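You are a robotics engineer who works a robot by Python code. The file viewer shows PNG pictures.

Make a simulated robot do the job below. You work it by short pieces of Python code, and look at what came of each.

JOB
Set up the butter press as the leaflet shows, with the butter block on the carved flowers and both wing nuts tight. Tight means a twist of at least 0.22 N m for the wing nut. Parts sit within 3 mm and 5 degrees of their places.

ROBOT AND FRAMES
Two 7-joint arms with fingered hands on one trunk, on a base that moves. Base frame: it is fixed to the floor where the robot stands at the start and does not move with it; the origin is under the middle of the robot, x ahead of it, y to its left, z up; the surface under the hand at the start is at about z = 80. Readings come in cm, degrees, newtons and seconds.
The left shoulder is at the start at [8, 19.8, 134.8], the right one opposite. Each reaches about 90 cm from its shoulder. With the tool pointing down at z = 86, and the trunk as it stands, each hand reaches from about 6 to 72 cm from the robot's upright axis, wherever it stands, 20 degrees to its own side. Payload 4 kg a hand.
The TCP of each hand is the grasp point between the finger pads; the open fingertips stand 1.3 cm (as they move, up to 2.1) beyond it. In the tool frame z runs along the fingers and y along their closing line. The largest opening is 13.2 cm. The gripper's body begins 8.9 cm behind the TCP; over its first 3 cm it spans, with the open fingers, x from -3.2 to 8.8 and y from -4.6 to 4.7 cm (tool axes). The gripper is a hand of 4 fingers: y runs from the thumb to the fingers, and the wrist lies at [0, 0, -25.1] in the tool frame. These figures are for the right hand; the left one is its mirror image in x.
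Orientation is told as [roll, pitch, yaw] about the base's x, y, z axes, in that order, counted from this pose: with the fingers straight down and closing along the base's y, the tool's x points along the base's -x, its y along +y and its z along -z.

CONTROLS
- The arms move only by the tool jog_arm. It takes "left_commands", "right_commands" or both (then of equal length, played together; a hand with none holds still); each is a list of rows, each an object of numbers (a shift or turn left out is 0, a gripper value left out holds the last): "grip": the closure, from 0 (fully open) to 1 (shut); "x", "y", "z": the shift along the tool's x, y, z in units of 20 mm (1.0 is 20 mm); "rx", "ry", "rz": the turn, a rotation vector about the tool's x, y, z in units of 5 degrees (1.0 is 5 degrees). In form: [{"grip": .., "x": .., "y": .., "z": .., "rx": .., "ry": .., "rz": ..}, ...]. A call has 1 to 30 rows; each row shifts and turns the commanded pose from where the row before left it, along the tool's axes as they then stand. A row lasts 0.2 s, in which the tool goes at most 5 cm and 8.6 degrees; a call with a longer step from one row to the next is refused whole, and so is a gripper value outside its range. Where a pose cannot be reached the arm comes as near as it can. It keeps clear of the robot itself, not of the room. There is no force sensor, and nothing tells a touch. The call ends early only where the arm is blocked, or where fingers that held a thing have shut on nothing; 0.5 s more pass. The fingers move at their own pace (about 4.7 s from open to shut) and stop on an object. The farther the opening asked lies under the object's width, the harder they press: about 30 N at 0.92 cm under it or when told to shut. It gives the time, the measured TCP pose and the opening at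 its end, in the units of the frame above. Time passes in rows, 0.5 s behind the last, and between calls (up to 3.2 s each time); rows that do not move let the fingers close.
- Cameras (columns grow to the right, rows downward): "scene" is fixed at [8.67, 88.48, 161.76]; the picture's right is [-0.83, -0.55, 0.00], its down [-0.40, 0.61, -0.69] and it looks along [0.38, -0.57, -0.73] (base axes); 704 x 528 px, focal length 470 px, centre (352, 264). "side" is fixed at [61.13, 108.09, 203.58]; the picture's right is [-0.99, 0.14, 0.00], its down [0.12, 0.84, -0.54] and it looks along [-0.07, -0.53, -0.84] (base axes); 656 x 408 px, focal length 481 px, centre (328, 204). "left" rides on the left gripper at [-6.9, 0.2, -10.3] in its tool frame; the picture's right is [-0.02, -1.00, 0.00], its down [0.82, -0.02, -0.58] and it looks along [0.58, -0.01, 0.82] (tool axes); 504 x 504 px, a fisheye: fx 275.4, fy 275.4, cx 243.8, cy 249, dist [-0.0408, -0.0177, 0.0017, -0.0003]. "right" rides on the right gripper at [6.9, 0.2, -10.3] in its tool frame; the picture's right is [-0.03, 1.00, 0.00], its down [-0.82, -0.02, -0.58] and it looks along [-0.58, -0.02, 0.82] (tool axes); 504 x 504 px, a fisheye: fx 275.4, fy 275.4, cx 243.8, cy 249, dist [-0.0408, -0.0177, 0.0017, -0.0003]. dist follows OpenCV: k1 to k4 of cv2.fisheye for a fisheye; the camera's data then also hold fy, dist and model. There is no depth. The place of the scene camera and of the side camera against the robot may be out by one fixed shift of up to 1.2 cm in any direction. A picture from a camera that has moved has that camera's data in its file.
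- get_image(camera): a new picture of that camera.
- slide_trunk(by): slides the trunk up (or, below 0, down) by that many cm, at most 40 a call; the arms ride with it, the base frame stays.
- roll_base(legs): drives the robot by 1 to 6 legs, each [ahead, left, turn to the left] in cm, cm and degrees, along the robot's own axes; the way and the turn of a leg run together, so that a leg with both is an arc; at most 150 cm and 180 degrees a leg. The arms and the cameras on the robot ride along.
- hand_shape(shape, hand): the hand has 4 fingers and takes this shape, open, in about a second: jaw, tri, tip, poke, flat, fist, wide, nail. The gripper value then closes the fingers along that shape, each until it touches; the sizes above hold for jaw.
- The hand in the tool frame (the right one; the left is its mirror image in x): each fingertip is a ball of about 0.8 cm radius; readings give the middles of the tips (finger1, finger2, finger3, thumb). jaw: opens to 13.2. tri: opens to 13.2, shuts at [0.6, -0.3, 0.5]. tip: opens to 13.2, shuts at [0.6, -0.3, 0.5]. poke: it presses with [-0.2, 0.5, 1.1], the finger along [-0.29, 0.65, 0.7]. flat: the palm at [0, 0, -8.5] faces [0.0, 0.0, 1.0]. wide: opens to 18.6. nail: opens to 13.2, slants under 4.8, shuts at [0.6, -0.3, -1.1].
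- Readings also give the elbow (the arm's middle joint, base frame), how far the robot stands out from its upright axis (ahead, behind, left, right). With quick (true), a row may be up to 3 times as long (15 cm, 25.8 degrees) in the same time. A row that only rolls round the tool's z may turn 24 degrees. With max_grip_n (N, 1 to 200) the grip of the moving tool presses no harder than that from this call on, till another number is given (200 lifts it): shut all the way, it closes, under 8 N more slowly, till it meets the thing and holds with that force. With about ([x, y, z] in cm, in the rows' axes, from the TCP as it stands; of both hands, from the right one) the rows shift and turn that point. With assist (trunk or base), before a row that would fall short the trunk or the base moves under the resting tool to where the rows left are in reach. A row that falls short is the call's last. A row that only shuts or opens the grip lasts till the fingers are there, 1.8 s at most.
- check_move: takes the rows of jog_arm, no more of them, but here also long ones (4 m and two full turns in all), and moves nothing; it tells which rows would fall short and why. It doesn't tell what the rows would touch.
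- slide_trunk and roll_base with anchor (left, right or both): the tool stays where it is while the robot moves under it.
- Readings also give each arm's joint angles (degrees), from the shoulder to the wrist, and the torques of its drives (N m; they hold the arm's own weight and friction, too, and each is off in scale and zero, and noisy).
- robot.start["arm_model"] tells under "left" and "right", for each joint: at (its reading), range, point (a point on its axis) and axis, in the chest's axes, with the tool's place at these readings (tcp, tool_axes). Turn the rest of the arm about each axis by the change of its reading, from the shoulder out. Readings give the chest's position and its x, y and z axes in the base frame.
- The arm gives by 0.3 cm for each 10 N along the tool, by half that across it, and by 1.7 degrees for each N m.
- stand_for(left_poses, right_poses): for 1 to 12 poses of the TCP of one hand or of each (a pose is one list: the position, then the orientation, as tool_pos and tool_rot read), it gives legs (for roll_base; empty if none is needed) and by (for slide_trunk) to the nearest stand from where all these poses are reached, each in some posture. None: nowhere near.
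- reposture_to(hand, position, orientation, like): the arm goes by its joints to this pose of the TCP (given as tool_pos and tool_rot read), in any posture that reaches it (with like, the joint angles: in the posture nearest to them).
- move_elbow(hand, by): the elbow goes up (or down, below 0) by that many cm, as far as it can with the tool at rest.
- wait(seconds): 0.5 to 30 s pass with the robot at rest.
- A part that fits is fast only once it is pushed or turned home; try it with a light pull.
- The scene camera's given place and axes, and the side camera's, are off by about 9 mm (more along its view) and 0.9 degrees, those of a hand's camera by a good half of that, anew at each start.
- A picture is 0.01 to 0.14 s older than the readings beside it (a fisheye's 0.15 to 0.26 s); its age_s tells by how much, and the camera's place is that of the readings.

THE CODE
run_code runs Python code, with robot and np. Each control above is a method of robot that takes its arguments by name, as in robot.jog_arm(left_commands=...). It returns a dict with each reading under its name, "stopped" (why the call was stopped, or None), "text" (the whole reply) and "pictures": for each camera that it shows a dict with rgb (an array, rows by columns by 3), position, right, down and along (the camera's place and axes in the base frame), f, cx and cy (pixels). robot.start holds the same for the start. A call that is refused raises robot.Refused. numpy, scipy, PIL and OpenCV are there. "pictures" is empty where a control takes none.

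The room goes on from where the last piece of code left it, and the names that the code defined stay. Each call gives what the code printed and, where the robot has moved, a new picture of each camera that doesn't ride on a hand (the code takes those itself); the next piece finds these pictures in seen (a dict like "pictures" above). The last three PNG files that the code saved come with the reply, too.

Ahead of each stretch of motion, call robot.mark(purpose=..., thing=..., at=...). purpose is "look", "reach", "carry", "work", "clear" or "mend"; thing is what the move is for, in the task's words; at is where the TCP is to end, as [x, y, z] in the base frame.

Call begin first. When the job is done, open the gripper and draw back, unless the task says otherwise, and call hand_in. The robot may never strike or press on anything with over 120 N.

Request:
begin()

```text
The code runs in /workdir/runs/start0.
t: 0.0
left_tool_pos: [46.25, 33.11, 103.95]
left_tool_rot: [0.0, 0.0, 0.0]
left_gripper_width: 13.19
left_shape: jaw
left_fingertips: [[-1.76, 7.44, 0.5], [1.8, 7.46, 0.5], [1.78, -7.35, 0.46], [-1.78, -7.41, 0.47]]
left_joint angles: [19.2, -19.9, 95.5, 41.8, 71.3, -160.8, 142.1]
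left_joint torques: [-0.24, 10.61, 11.79, 5.92, 0.04, 0.07, 0.03]
left_elbow: [18.9, 23.63, 118.12]
right_tool_pos: [59.86, -3.58, 106.79]
right_tool_rot: [0.1, 0.2, 0.0]
right_gripper_width: 13.22
right_shape: jaw
right_fingertips: [[1.73, 7.44, 0.55], [-1.78, 7.38, 0.54], [-1.81, -7.41, 0.59], [1.72, -7.36, 0.44]]
right_joint angles: [-17.4, 29.3, 51.1, 37.8, 105.6, 164.1, 32.9]
right_joint torques: [-1.01, 19.99, 16.27, 6.0, 0.19, 0.22, -0.2]
right_elbow: [32.1, -12.41, 121.07]
trunk travel left (down, up): [-75.8, 8.2]
robot x, y, heading: [-0.13, 0.02, 0.1]
stands out: [65.9, 27.5, 41.4, 28.2]
chest position: [0.39, 0.18, 134.96]
chest axes: [[1.0, 0.0, -0.0026], [0.0, 1.0, -0.0008], [0.0026, 0.0008, 1.0]]
at 0 s; pictures: scene, side
```

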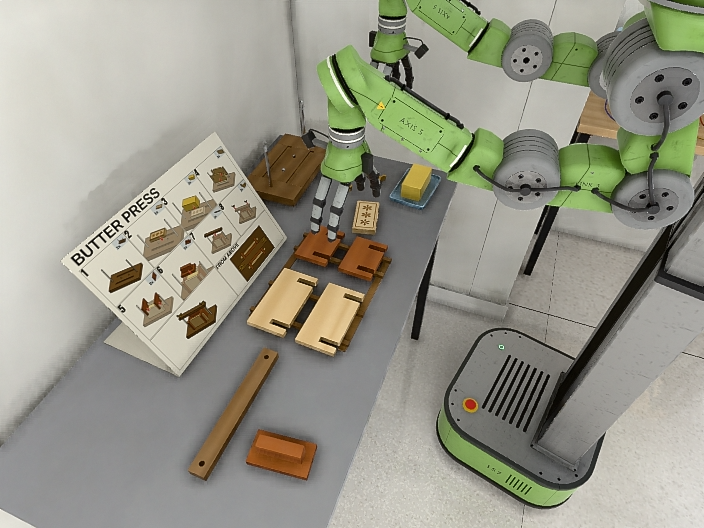

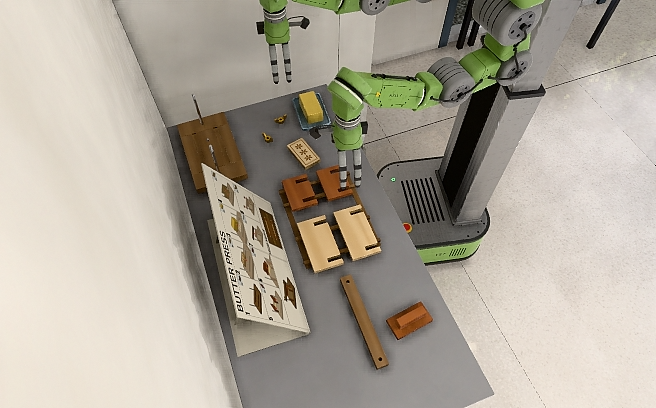

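```python
from PIL import Image
import cv2, os
print(robot.start.keys())
print(robot.start['arm_model'])
P={}
for c in ['scene','side','left','right']:
    r=robot.get_image(camera=c)
    p=r['pictures'][c]; P[c]=p
    print(c,{k:v for k,v in p.items() if k!='rgb'})
    Image.fromarray(p['rgb']).save(f'{c}0.png')
def crop(p,box,s,name):
    im=Image.fromarray(p['rgb'] if isinstance(p,dict) else p).crop(box)
    im=im.resize((int(im.width*s),int(im.height*s)),Image.LANCZOS); im.save(name)
crop(P['scene'],(50,120,300,390),4.5,'a.png')
crop(P['left'],(0,0,504,504),2,'b.png')
crop(P['right'],(0,0,504,504),2,'c.png')
```

```text
dict_keys(['stopped', 'text', 't', 'left_tool_pos', 'left_tool_rot', 'left_gripper_width', 'left_shape', 'left_fingertips', 'left_joint angles', 'left_joint torques', 'left_elbow', 'right_tool_pos', 'right_tool_rot', 'right_gripper_width', 'right_shape', 'right_fingertips', 'right_joint angles', 'right_joint torques', 'right_elbow', 'trunk travel left (down, up)', 'robot x, y, heading', 'stands out', 'chest position', 'chest axes', 'pictures', 'arm_model'])
{'left': {'at': [19.19, -19.91, 95.54, 41.8, 71.28, -160.78, 142.06], 'range': [[-107.0, 107.0], [-66.0, 124.0], [-26.0, 95.0], [2.0, 147.0], [-164.0, 164.0], [-164.0, 164.0], [-172.0, 172.0]], 'point': [[7.62, 19.63, 10.06], [7.65, 19.64, 0.05], [2.29, 17.78, -15.76], [18.5, 23.42, -16.39], [28.25, 26.81, -15.06], [45.62, 32.86, -5.46], [45.65, 32.87, -12.46]], 'axis': [[-0.0026, -0.0008, 1.0], [0.3287, -0.9444, 0.0001], [0.3287, -0.9444, 0.0001], [0.3287, -0.9444, 0.0001], [-0.8371, -0.2914, -0.463], [-0.686, -0.533, 0.4954], [-0.0054, -0.0021, 1.0]], 'slides': [False, False, False, False, False, False, False], 'tcp': [45.75, 32.91, -30.59], 'tool_axes': [[-1.0, 0.0006, -0.0054], [0.0006, 1.0, 0.0021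], [0.0054, 0.0021, -1.0]]}, 'right': {'at': [-17.36, 29.26, 51.13, 37.8, 105.56, 164.12, 32.94], 'range': [[-107.0, 107.0], [-66.0, 124.0], [-26.0, 95.0], [2.0, 147.0], [-164.0, 164.0], [-164.0, 164.0], [-172.0, 172.0]], 'point': [[7.62, -19.87, 10.02], [7.65, -19.86, 0.02], [15.52, -17.4, -14.61], [31.9, -12.28, -13.82], [41.73, -9.21, -12.35], [59.16, -3.76, -2.5], [59.19, -3.75, -9.5]], 'axis': [[0.0026, 0.0008, -1.0], [0.2984, -0.9544, 0.0], [0.2984, -0.9544, 0.0], [0.2984, -0.9544, 0.0], [0.84, 0.2627, 0.4748], [0.7289, 0.4712, -0.4967], [0.0042, 0.0009, -1.0]], 'slides': [False, False, False, False, False, False, False], 'tcp': [59.26, -3.73, -27.63], 'tool_axes': [[-1.0, 0.0001, -0.0042], [0.0001, 1.0, 0.0009], [0.0042, 0.0009, -1.0]]}}
scene {'position': array([  8.67,  88.48, 161.76]), 'right': array([-0.8349, -0.5504,  0.    ]), 'down': array([-0.4007,  0.6078, -0.6855]), 'along': array([ 0.3773, -0.5724, -0.728 ]), 'f': 469.6, 'cx': 352.0, 'cy': 264.0, 'age_s': 0.072}
side {'position': array([ 61.13, 108.09, 203.58]), 'right': array([-0.9906,  0.1371,  0.    ]), 'down': array([ 0.1156,  0.8357, -0.5369]), 'along': array([-0.0736, -0.5318, -0.8436]), 'f': 481.1, 'cx': 328.0, 'cy': 204.0, 'age_s': 0.06}
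left {'position': array([ 53.2 ,  33.19, 114.43]), 'right': array([ 2.410e-02, -9.997e-01, -9.000e-04]), 'down': array([-0.8161, -0.0202,  0.5777]), 'along': array([-0.5775, -0.0131, -0.8163]), 'f': 275.4, 'cx': 243.8, 'cy': 249.0, 'fy': 275.4, 'dist': array([-0.0408, -0.0177,  0.0017, -0.0003]), 'model': 'fisheye', 'age_s': 0.205}
right {'position': array([ 52.93,  -3.39, 117.11]), 'right': array([ 2.580e-02,  9.997e-01, -3.000e-04]), 'down': array([ 0.8168, -0.0208,  0.5767]), 'along': array([ 0.5765, -0.0151, -0.817 ]), 'f': 275.4, 'cx': 243.8, 'cy': 249.0, 'fy': 275.4, 'dist': array([-0.0408, -0.0177,  0.0017, -0.0003]), 'model': 'fisheye', 'age_s': 0.169}
at 0 s; pictures: a.png, b.png, c.png
```

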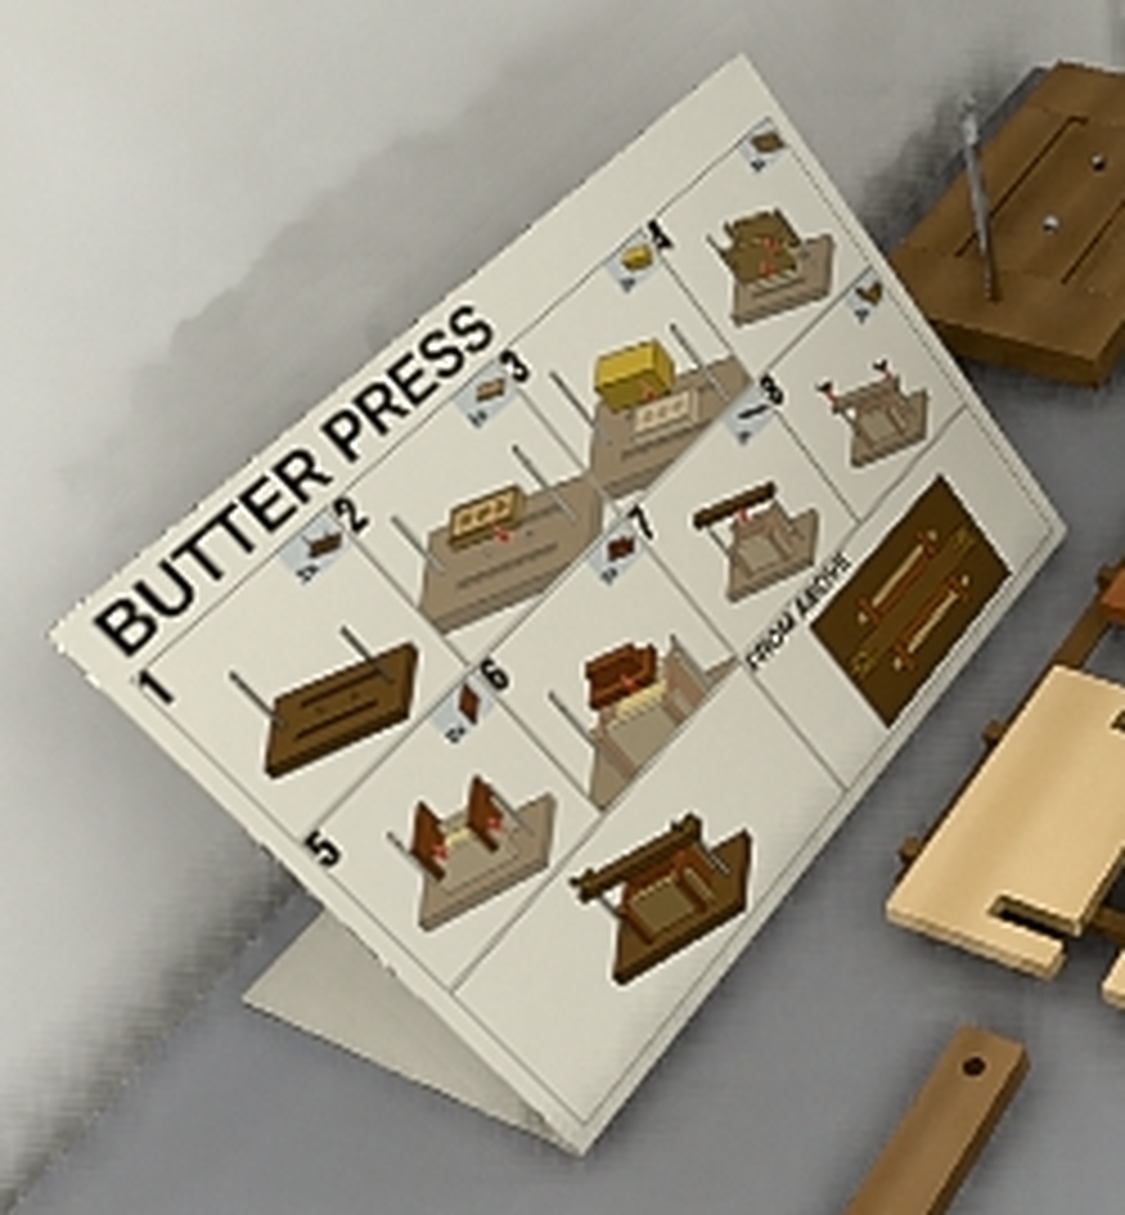

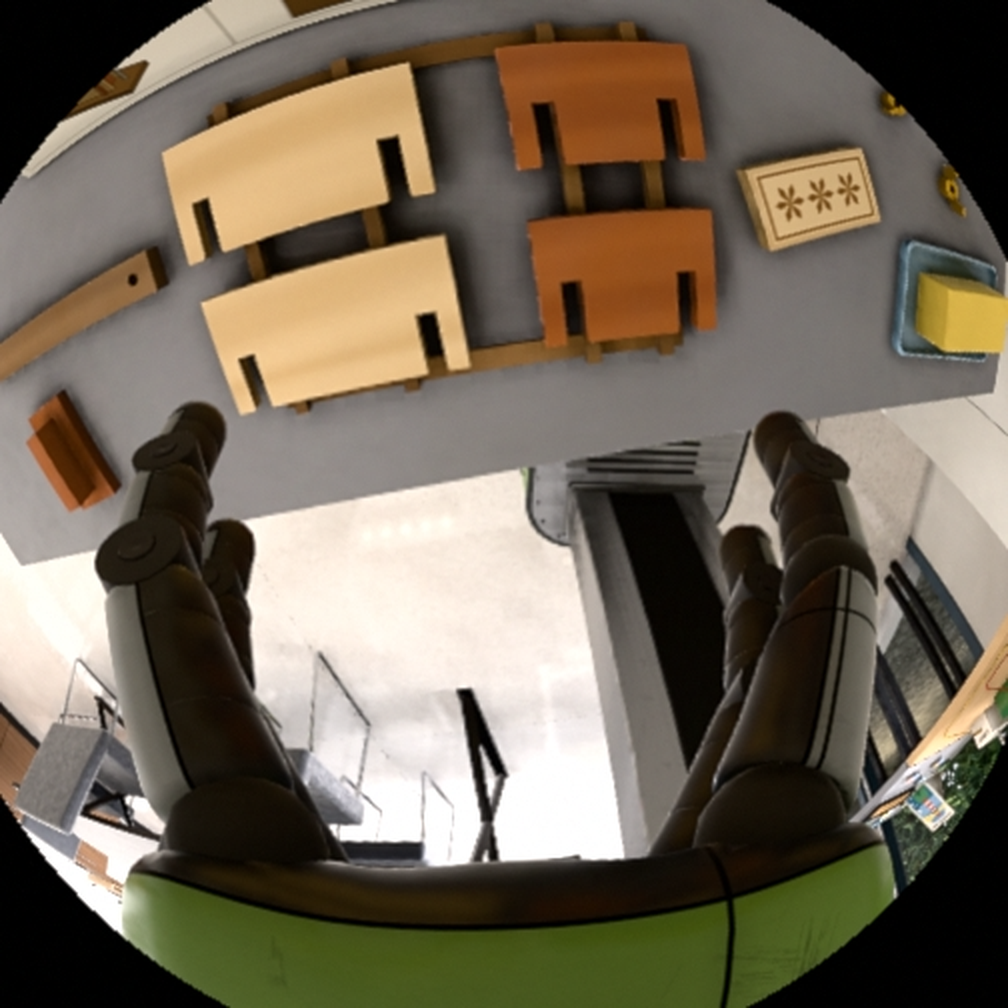

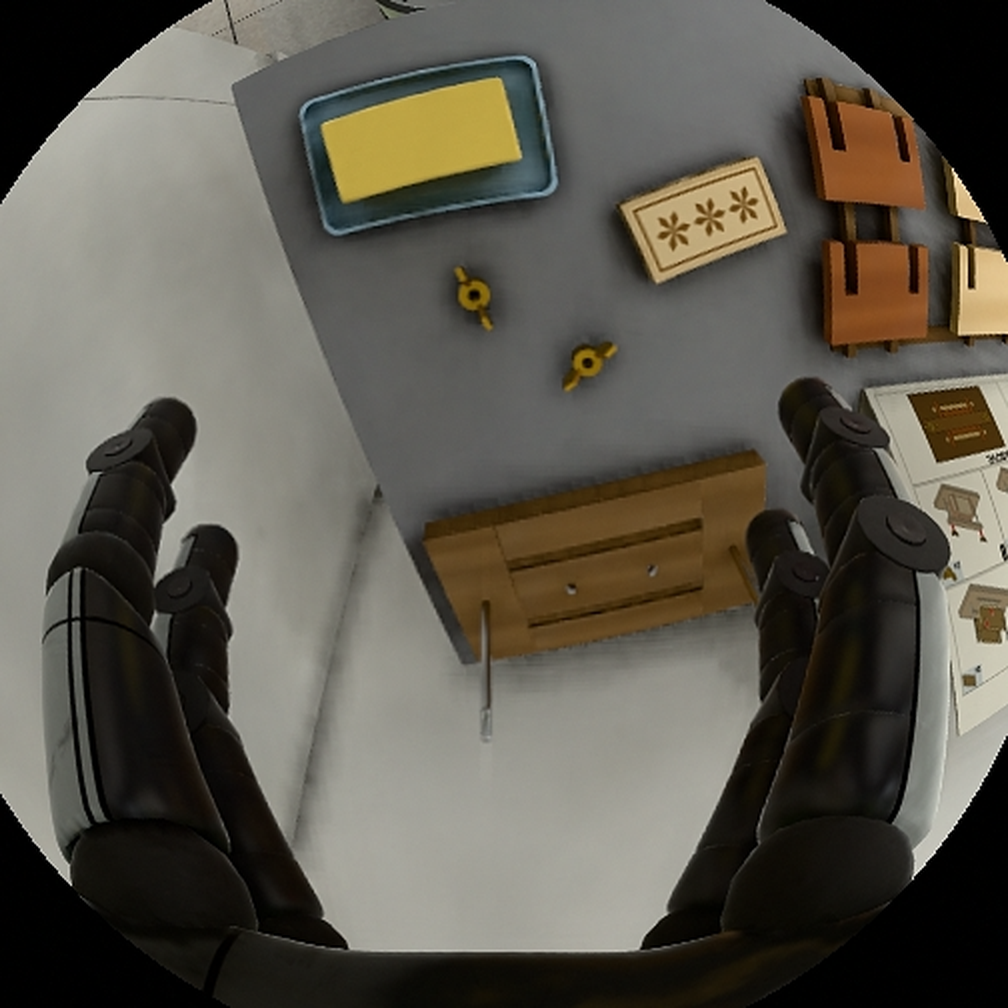

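```python
def avg(c,n=8):
    a=[]
    for i in range(n):
        p=robot.get_image(camera=c)['pictures'][c]; a.append(p['rgb'].astype(np.float32))
    q=dict(p); q['rgb']=np.clip(np.mean(a,0)+.5,0,255).astype(np.uint8); q['sd']=float(np.std(a,0).mean())
    return q
import time
t=time.time()
A={c:avg(c) for c in ['scene','side','left','right']}
print(time.time()-t,[A[c]['sd'] for c in A], robot.get_image(camera='side')['text'])
src=np.float32([[50+47/4.5,120+633/4.5],[50+743/4.5,120+53/4.5],[50+1068/4.5,120+528/4.5],[50+583/4.5,120+1155/4.5]])-.5
dst=np.float32([[0,0],[1500,0],[1500,1100],[0,1100]])
H=cv2.getPerspectiveTransform(src,dst)
Image.fromarray(cv2.warpPerspective(A['scene']['rgb'],H,(1500,1100),flags=cv2.INTER_LANCZOS4)).save('a.png')
crop(A['side'],(160,70,450,380),4,'b.png')
crop(A['scene'],(170,100,470,500),3,'c.png')
```

```text
13.418964624404907 [0.7032920718193054, 0.6876983046531677, 2.3018739223480225, 3.827598810195923] taken
at 0 s; pictures: a.png, b.png, c.png
```

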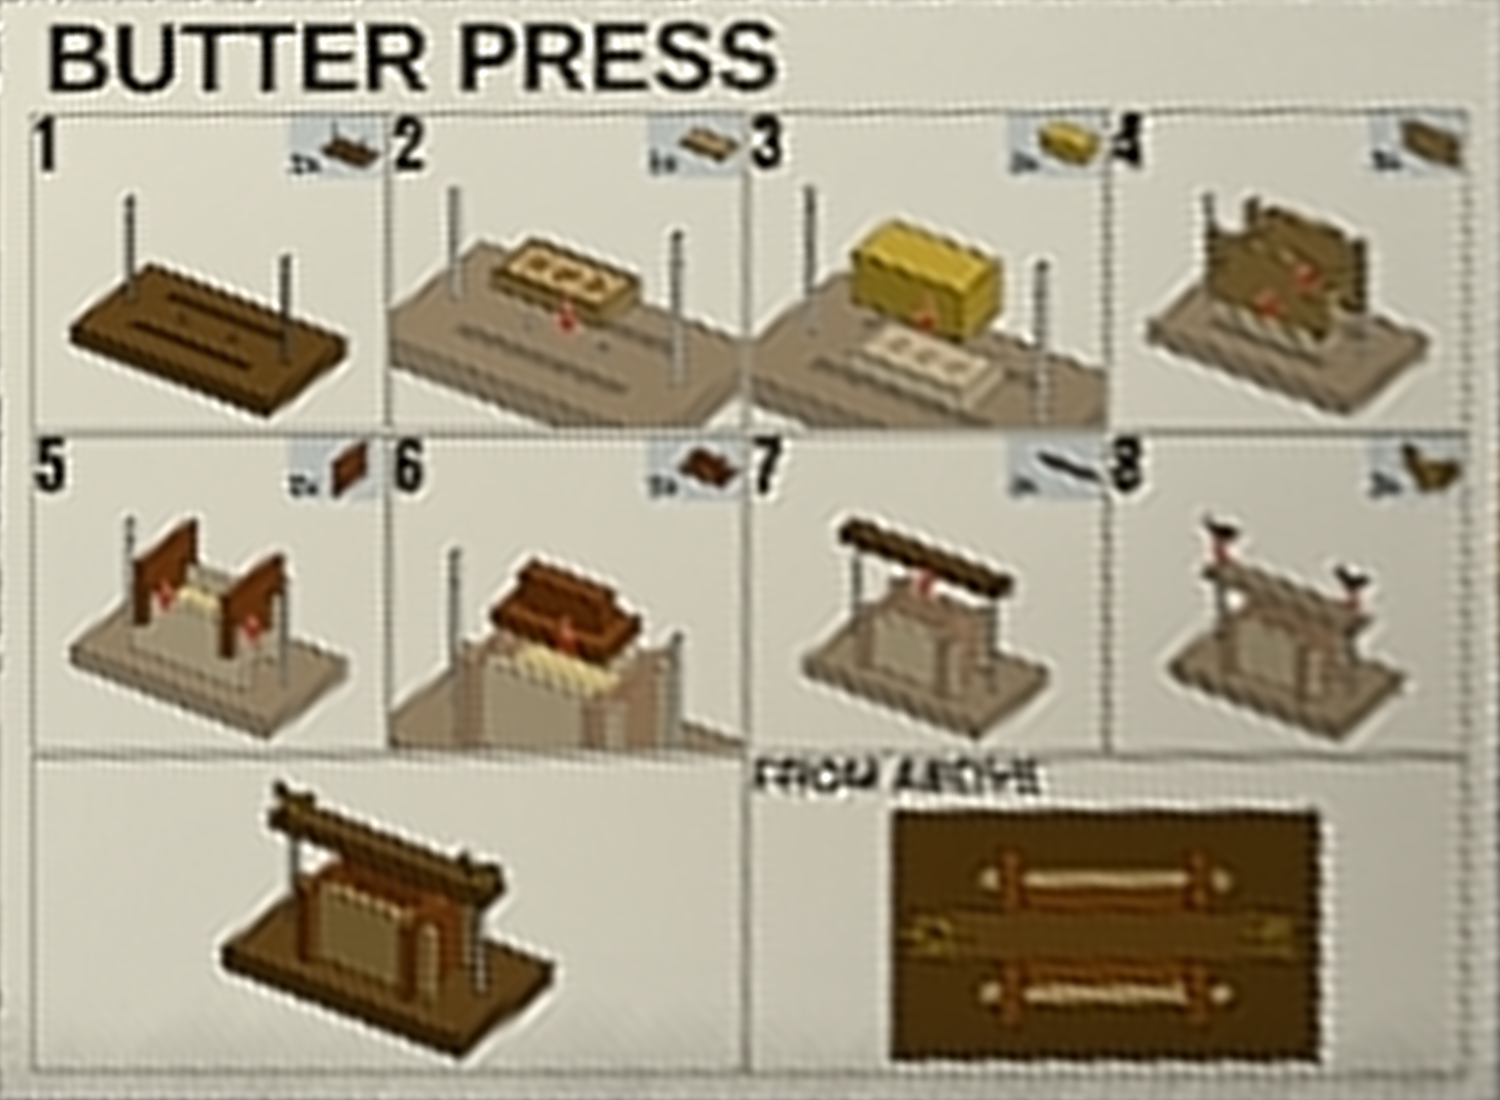

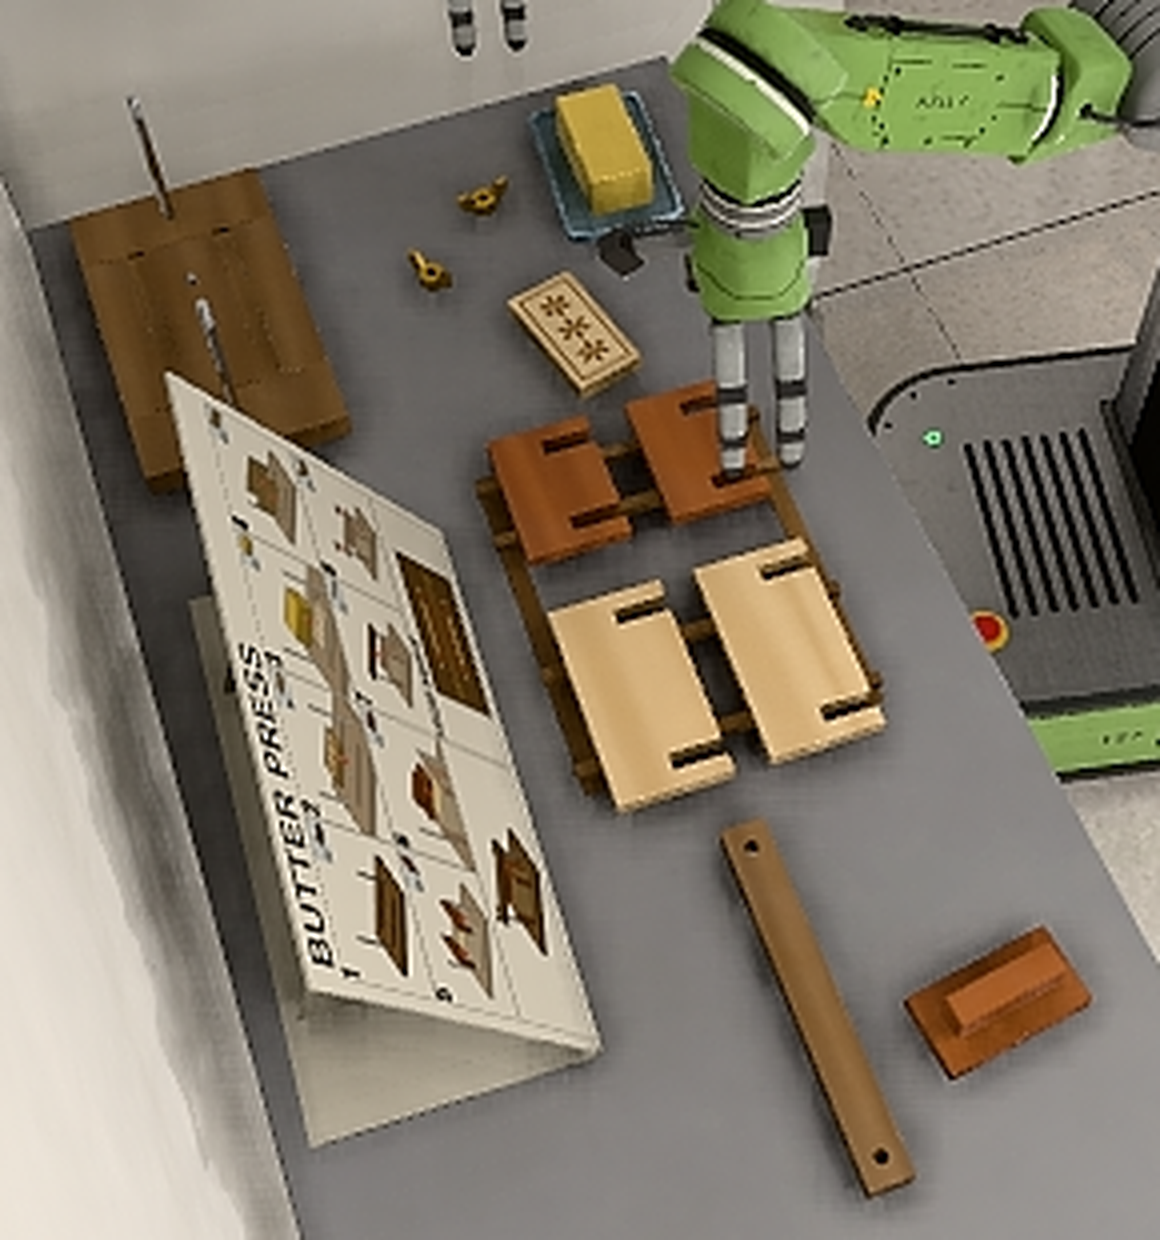

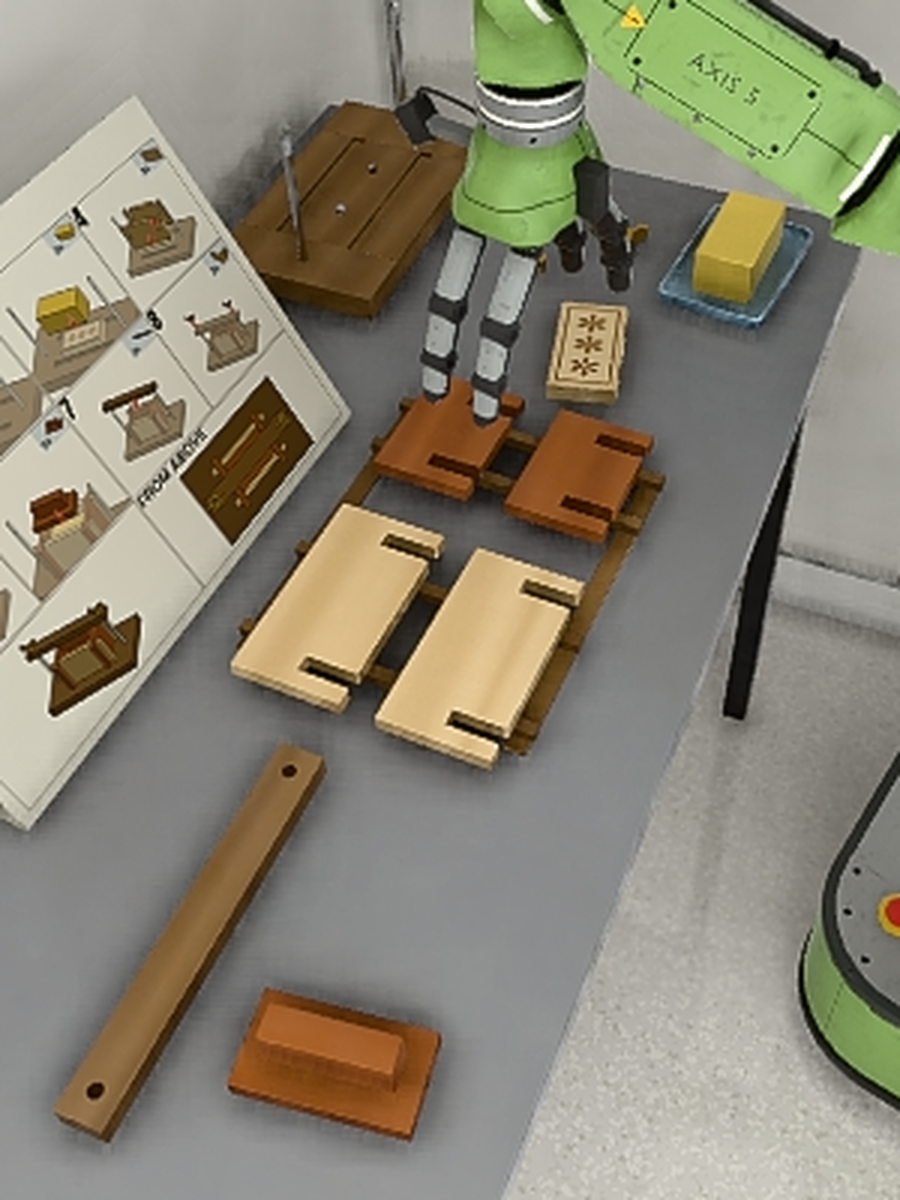

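```python
from scipy.spatial.transform import Rotation as Rot
from scipy.optimize import least_squares
np.set_printoptions(precision=2,suppress=True,linewidth=150)
def camR(p): 
    M=np.array([p['right'],p['down'],p['along']],float); u,s,vt=np.linalg.svd(M); return u@vt
def proj(p,X):
    X=np.asarray(X,float); c=(X-p['position'])@camR(p).T
    if p.get('model')=='fisheye':
        r=np.hypot(c[...,0],c[...,1]); th=np.arctan2(r,c[...,2]); k=p['dist']
        td=th*(1+k[0]*th**2+k[1]*th**4+k[2]*th**6+k[3]*th**8); s=td/np.maximum(r,1e-9)
        s=np.where(th>1.45,1e3,s)
        return np.stack([p['cx']+p['f']*c[...,0]*s,p['cy']+p['f']*c[...,1]*s],-1)
    return np.stack([p['cx']+p['f']*c[...,0]/c[...,2],p['cy']+p['f']*c[...,1]/c[...,2]],-1)
def ray(p,uv):
    uv=np.asarray(uv,float); x=(uv[...,0]-p['cx'])/p['f']; y=(uv[...,1]-p['cy'])/p['f']
    if p.get('model')=='fisheye':
        td=np.hypot(x,y); th=td.copy(); k=p['dist']
        for i in range(30): th=td/(1+k[0]*th**2+k[1]*th**4+k[2]*th**6+k[3]*th**8)
        s=np.sin(th)/np.maximum(td,1e-9); d=np.stack([x*s,y*s,np.cos(th)],-1)
    else:
        d=np.stack([x,y,np.ones_like(x)],-1); d/=np.linalg.norm(d,axis=-1,keepdims=True)
    return d@camR(p)
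def onz(p,uv,z):
    d=ray(p,uv); t=(z-p['position'][2])/d[...,2]; return p['position']+d*np.asarray(t)[...,None]
def tri(obs):
    M=np.zeros((3,3));b=np.zeros(3)
    for p,uv in obs:
        d=ray(p,uv); Q=np.eye(3)-np.outer(d,d); M+=Q; b+=Q@p['position']
    X=np.linalg.solve(M,b); return X,[np.round(proj(p,X)-uv,1) for p,uv in obs]
# top view: picture up = +x, left = +y ; pixel convention: continuous coords (pixel centre at +0.5)
def ortho(p,x0,x1,y0,y1,z,s,grid=5):
    xs=x1-(np.arange(int((x1-x0)*s))+.5)/s; ys=y1-(np.arange(int((y1-y0)*s))+.5)/s
    X,Y=np.meshgrid(xs,ys,indexing='ij'); uv=proj(p,np.stack([X,Y,np.full_like(X,z)],-1)).astype(np.float32)-.5
    im=cv2.remap(p['rgb'],uv[...,0],uv[...,1],cv2.INTER_CUBIC)
    if grid:
        ov=im.copy()
        for x in np.arange(np.ceil(x0/grid)*grid,x1,grid):
            r=int((x1-x)*s); cv2.line(ov,(0,r),(im.shape[1],r),(0,255,255),1)
        for y in np.arange(np.ceil(y0/grid)*grid,y1,grid):
            c=int((y1-y)*s); cv2.line(ov,(c,0),(c,im.shape[0]),(0,255,255),1)
        im=cv2.addWeighted(im,.7,ov,.3,0)
        for x in np.arange(np.ceil(x0/grid)*grid,x1,grid): cv2.putText(im,'%g'%x,(2,int((x1-x)*s)-2),0,.45,(255,0,0),1)
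        for y in np.arange(np.ceil(y0/grid)*grid,y1,grid): cv2.putText(im,'%g'%y,(int((y1-y)*s)+2,12),0,.45,(255,0,0),1)
    return im
def save(im,n): Image.fromarray(im).save(n)
save(np.vstack([ortho(A['scene'],20,95,-15,90,81,9),ortho(A['side'],20,95,-15,90,81,9)]),'a.png')
save(ortho(A['left'],20,75,-5,85,82,14),'b.png')
save(ortho(A['right'],30,100,-20,45,81,17),'c.png')
```

```text
at 0 s; pictures: a.png, b.png, c.png
```

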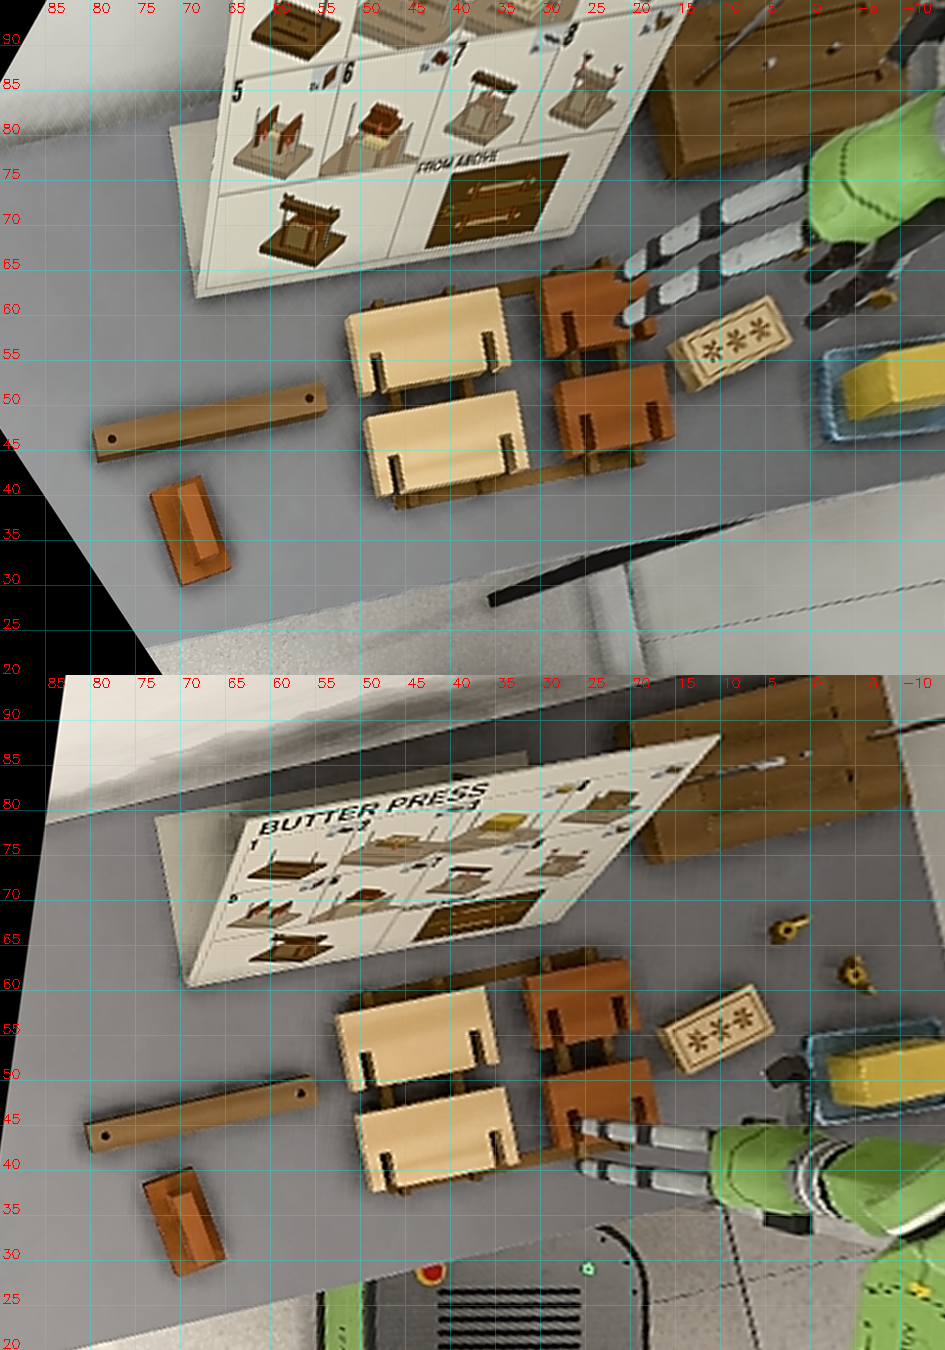

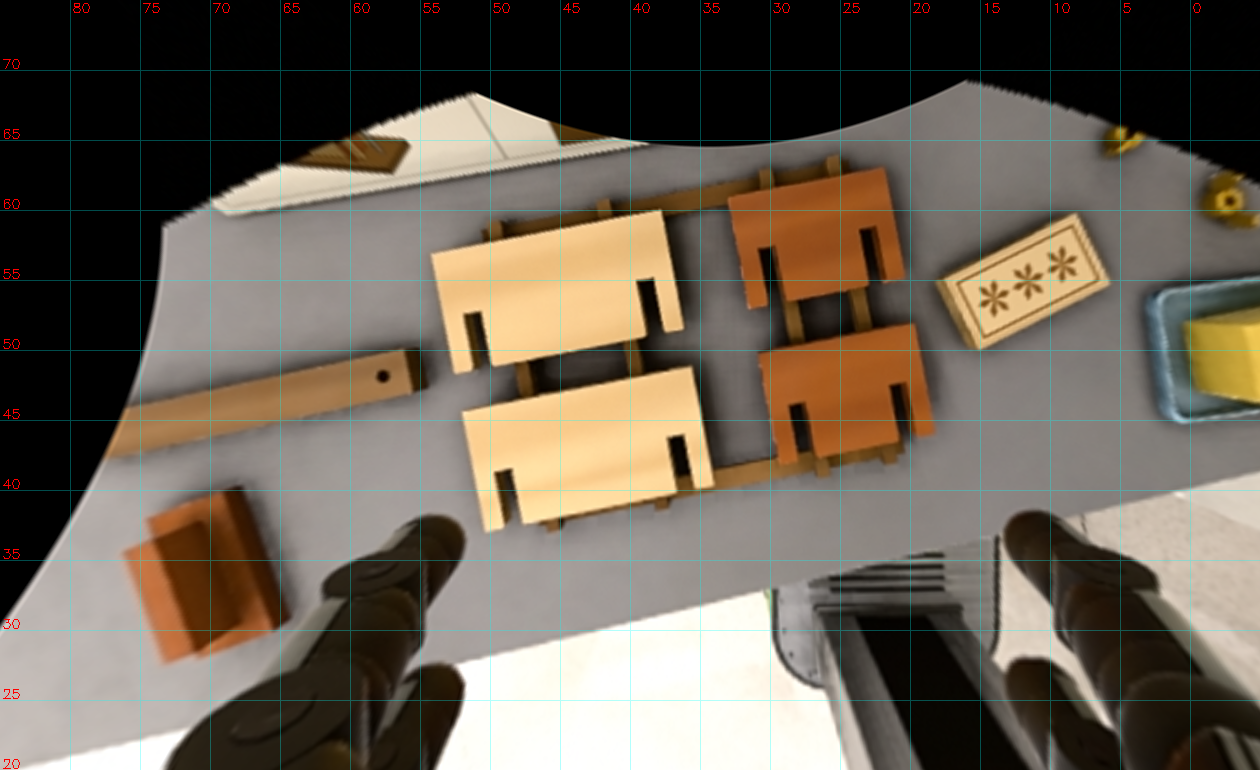

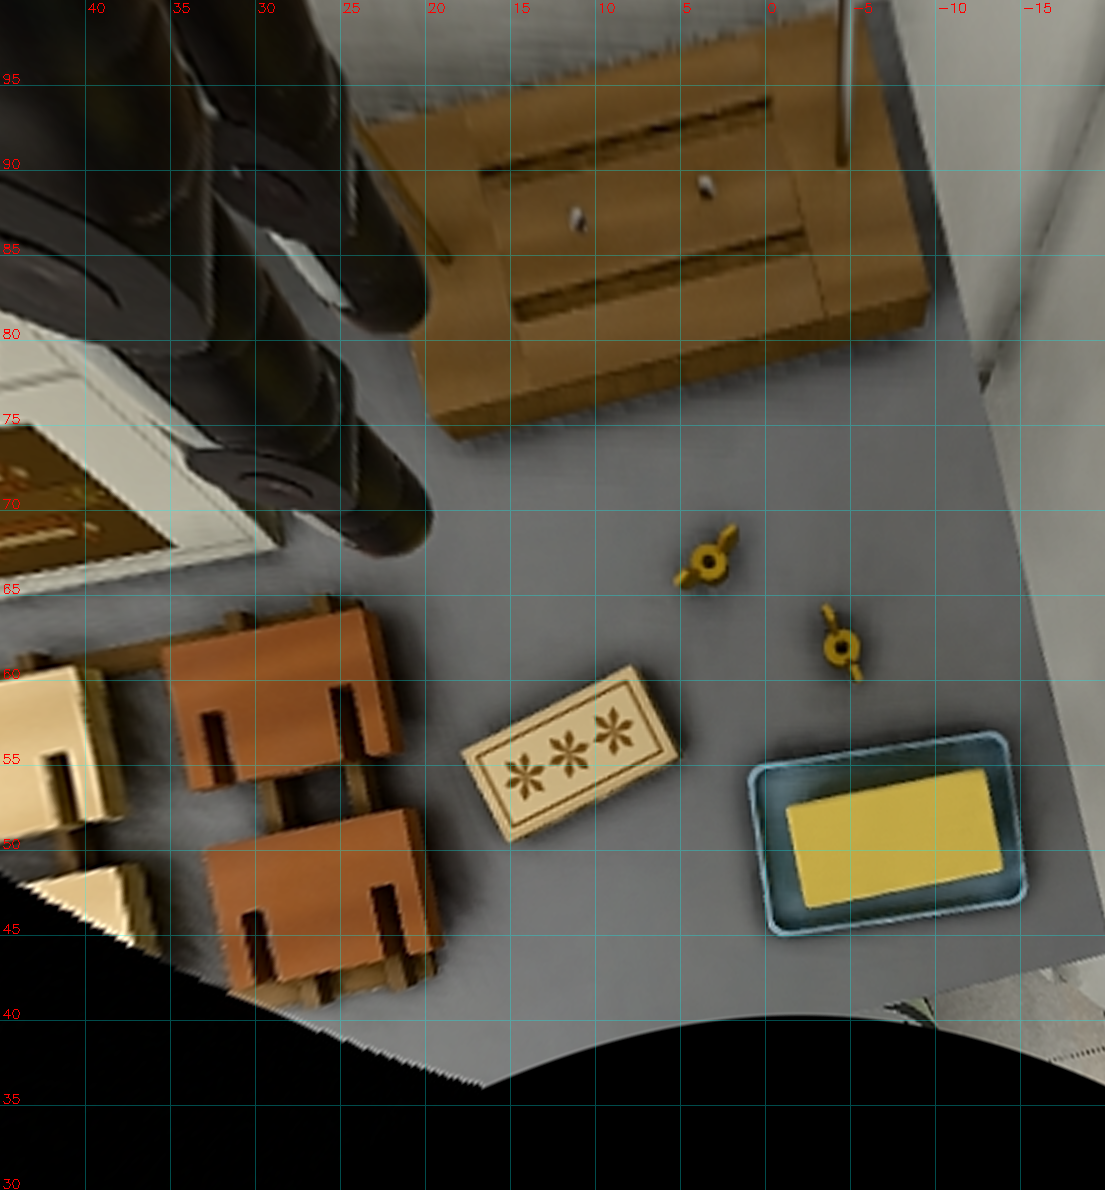

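```python
def zoom(p,box,s,name=None,step=20,pts=None,segs=None,gamma=1.0):
    rgb=p['rgb']
    if gamma!=1: rgb=(255*(rgb/255.)**gamma).astype(np.uint8)
    im=np.array(Image.fromarray(rgb).crop(box).resize((int((box[2]-box[0])*s),int((box[3]-box[1])*s)),Image.BICUBIC))
    if step:
        for u in range(-(-box[0]//step)*step,box[2],step):
            c=int((u-box[0])*s); cv2.line(im,(c,0),(c,8),(255,0,0),1); cv2.putText(im,str(u),(c+2,20),0,.4,(255,0,0),1)
        for v in range(-(-box[1]//step)*step,box[3],step):
            r=int((v-box[1])*s); cv2.line(im,(0,r),(8,r),(255,0,0),1); cv2.putText(im,str(v),(10,r+4),0,.4,(255,0,0),1)
    f=lambda X:((proj(p,X)-box[:2])*s-.5)
    if segs is not None:
        for a,b in segs:
            q=f(np.linspace(a,b,12))
            if np.abs(q).max()<2e4: cv2.polylines(im,[np.round(q*16).astype(np.int32)],False,(0,255,255),1,cv2.LINE_AA,4)
    if pts is not None:
        for q in f(np.array(pts,float).reshape(-1,3)):
            if np.abs(q).max()<2e4: cv2.drawMarker(im,(int(round(q[0])),int(round(q[1]))),(255,0,255),cv2.MARKER_CROSS,9,1)
    if name: save(im,name)
    return im
zoom(A['left'],(0,0,260,270),5,'a.png'); zoom(A['left'],(240,0,504,200),5,'b.png'); zoom(A['right'],(260,20,504,220),5,'c.png')
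print('leg',onz(A['scene'],[415.3,339],0))
for uv in [(490,328),(470,345),(440,410),(450,432),(555,492),(580,485),(600,440),(565,367),(515,332)]: print(uv,onz(A['scene'],uv,22),onz(A['scene'],uv,30))
```

```text
leg [ 47.45 -17.65   0.  ]
(490, 328) [ 21.83 -22.33  22.  ] [ 21.08 -15.99  30.  ]
(470, 345) [ 24.92 -11.57  22.  ] [23.99 -5.85 30.  ]
(440, 410) [22.97 16.23 22.  ] [22.15 20.36 30.  ]
(450, 432) [17.25 21.02 22.  ] [16.76 24.88 30.  ]
(555, 492) [-14.8   20.61  22.  ] [-13.46  24.49  30.  ]
(580, 485) [-20.15  14.84  22.  ] [-18.5   19.06  30.  ]
(600, 440) [-21.67  -1.66  22.  ] [-19.93   3.5   30.  ]
(565, 367) [ -5.53 -21.1   22.  ] [ -4.72 -14.83  30.  ]
(515, 332) [ 13.65 -25.62  22.  ] [ 13.37 -19.09  30.  ]
at 0 s; pictures: a.png, b.png, c.png
```

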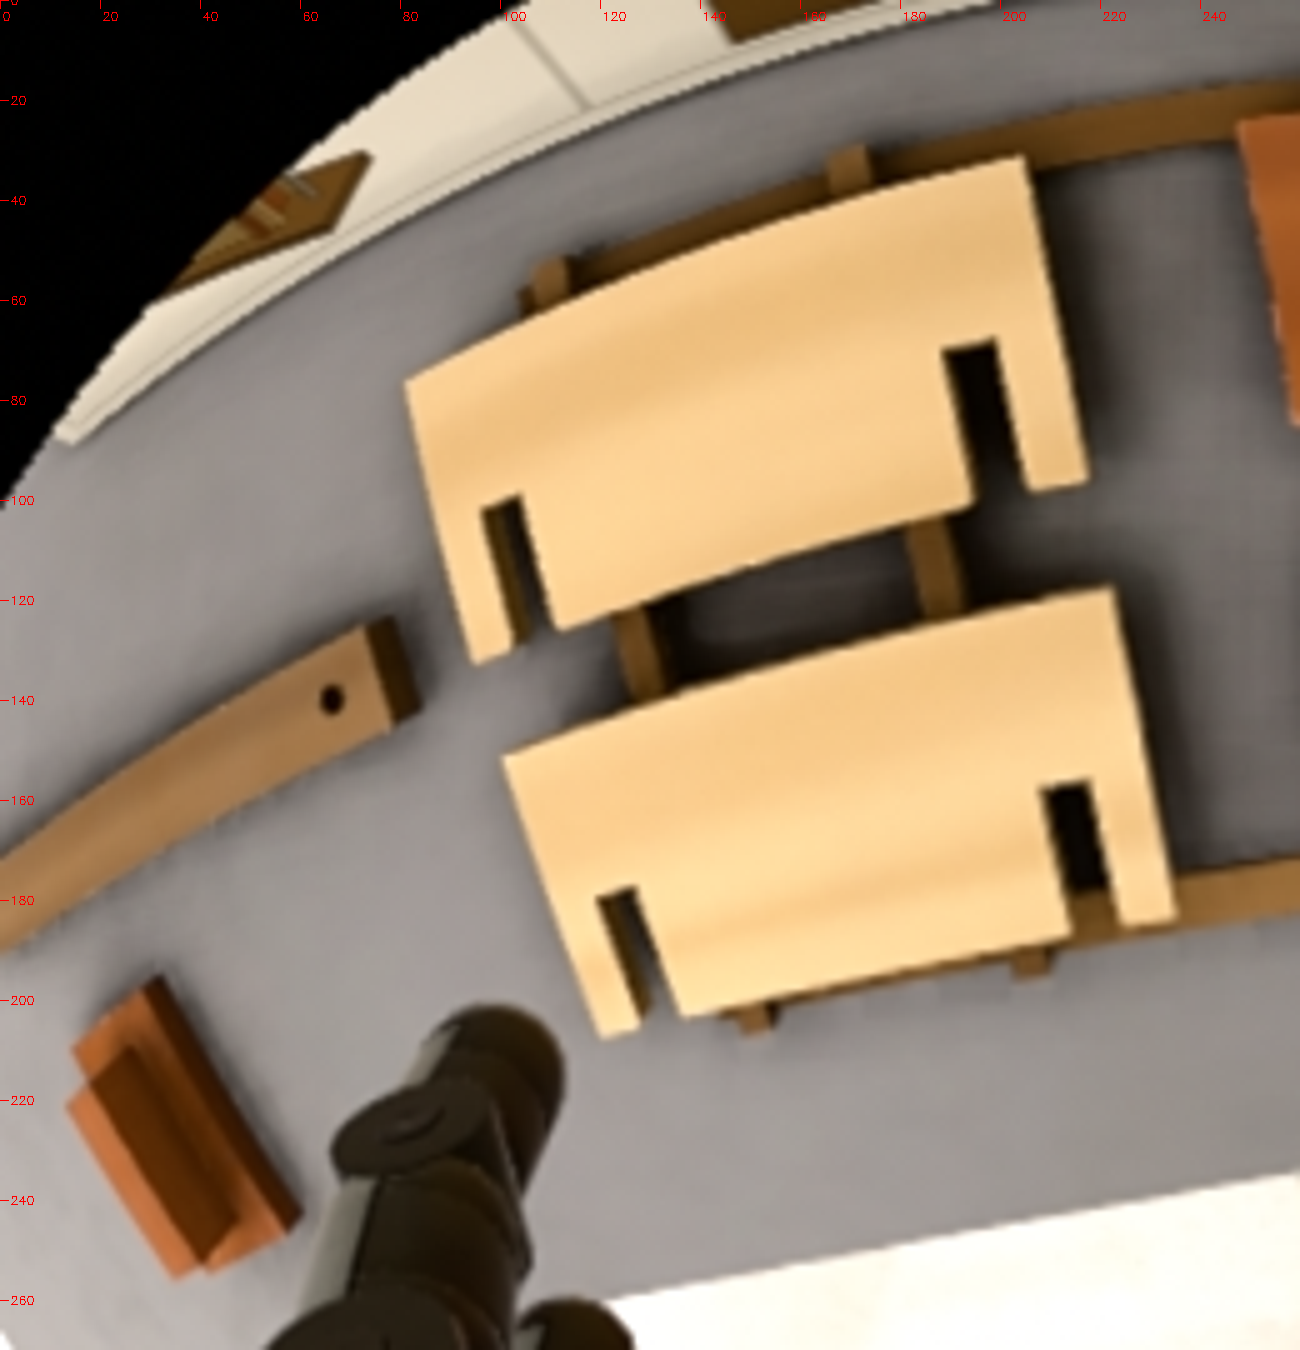

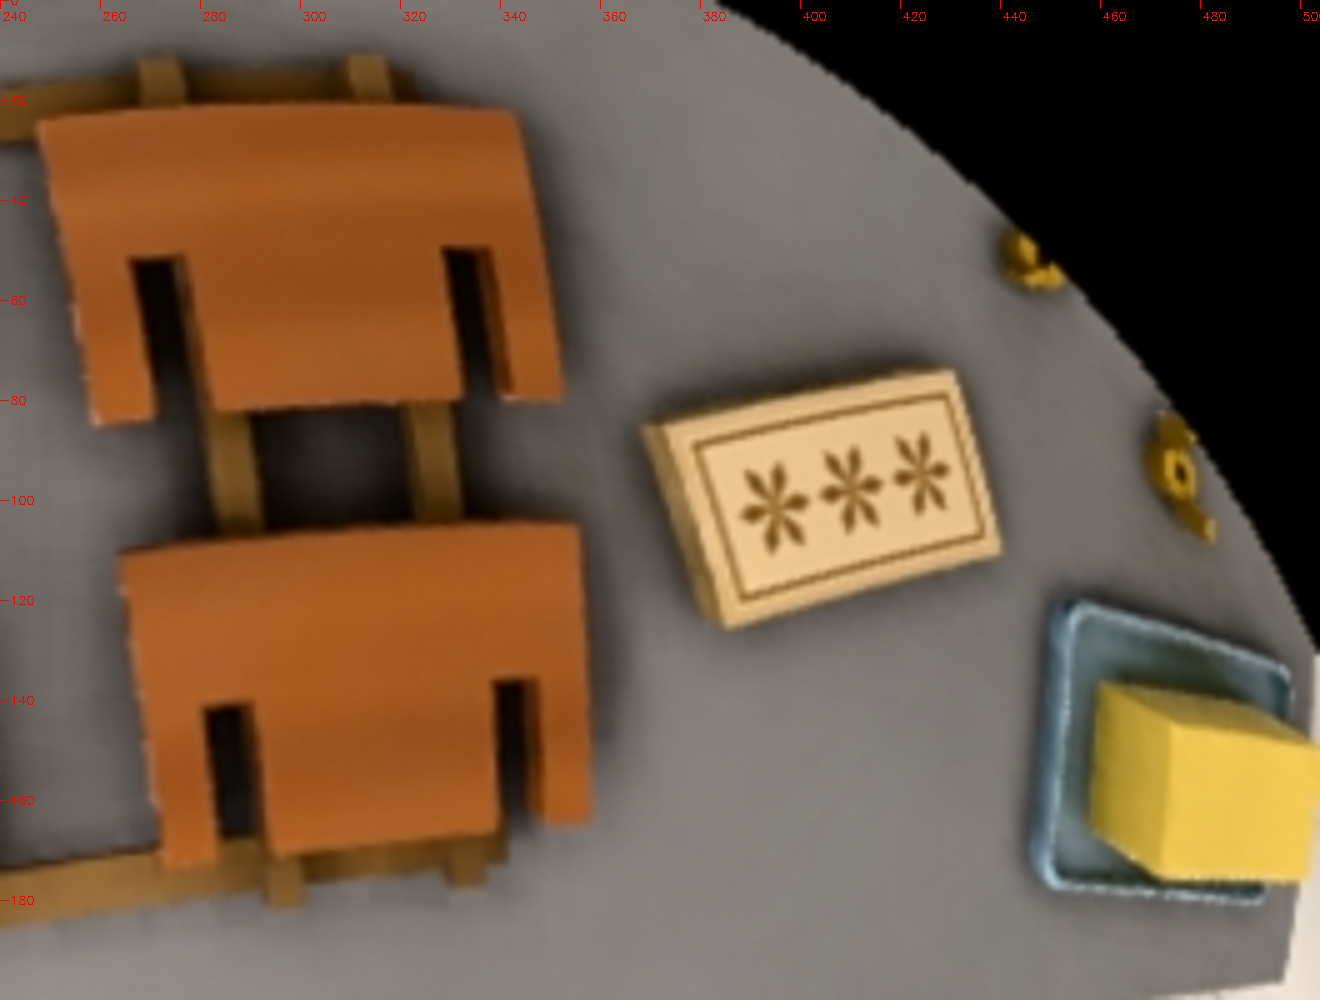

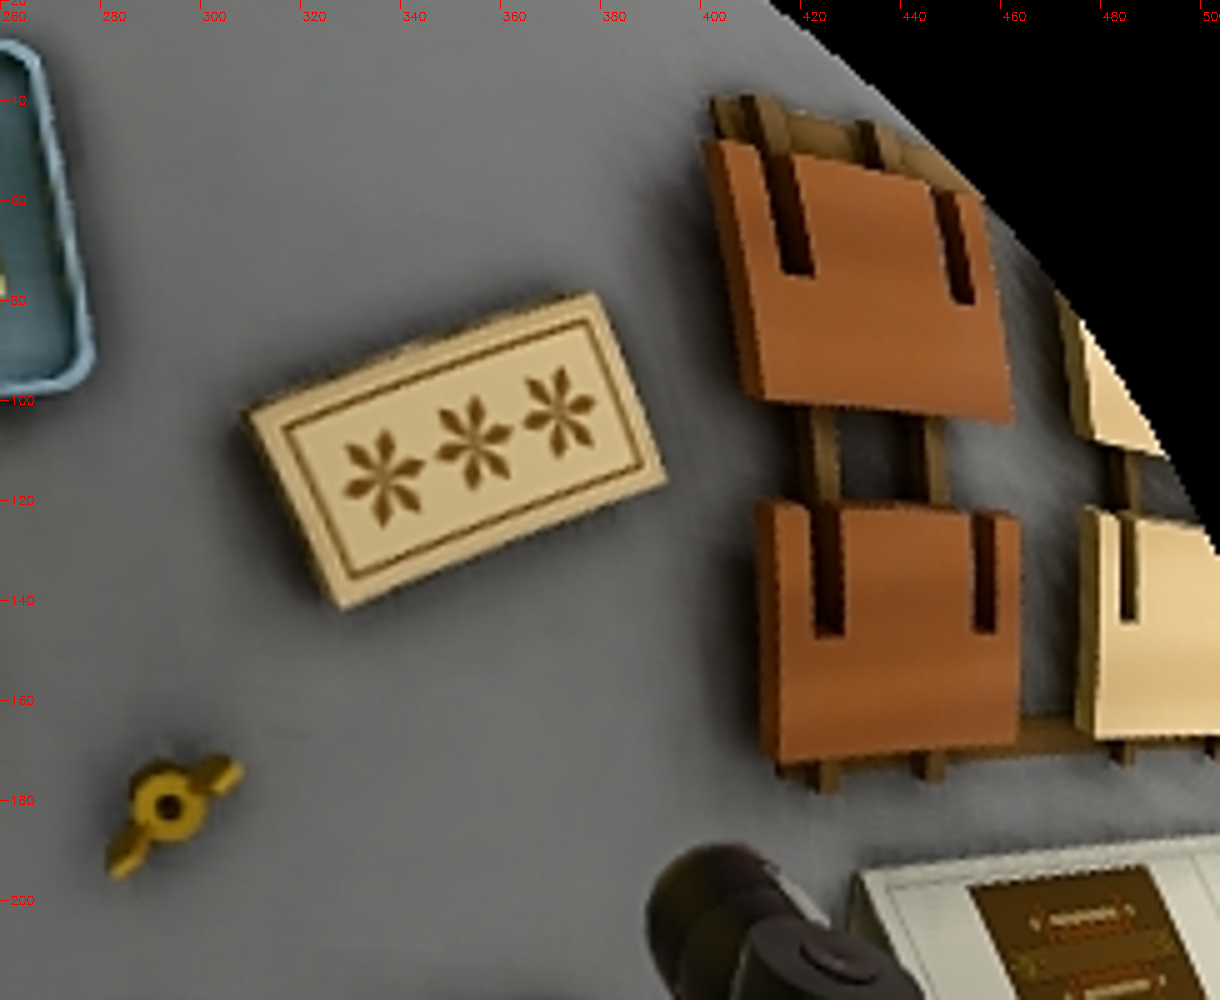

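```python
zoom(A['scene'],(230,120,470,380),5,'a.png'); zoom(A['side'],(170,80,400,300),5,'b.png'); zoom(A['right'],(140,20,410,390),4,'c.png',gamma=.7)
```

```text
at 0 s; pictures: a.png, b.png, c.png
```

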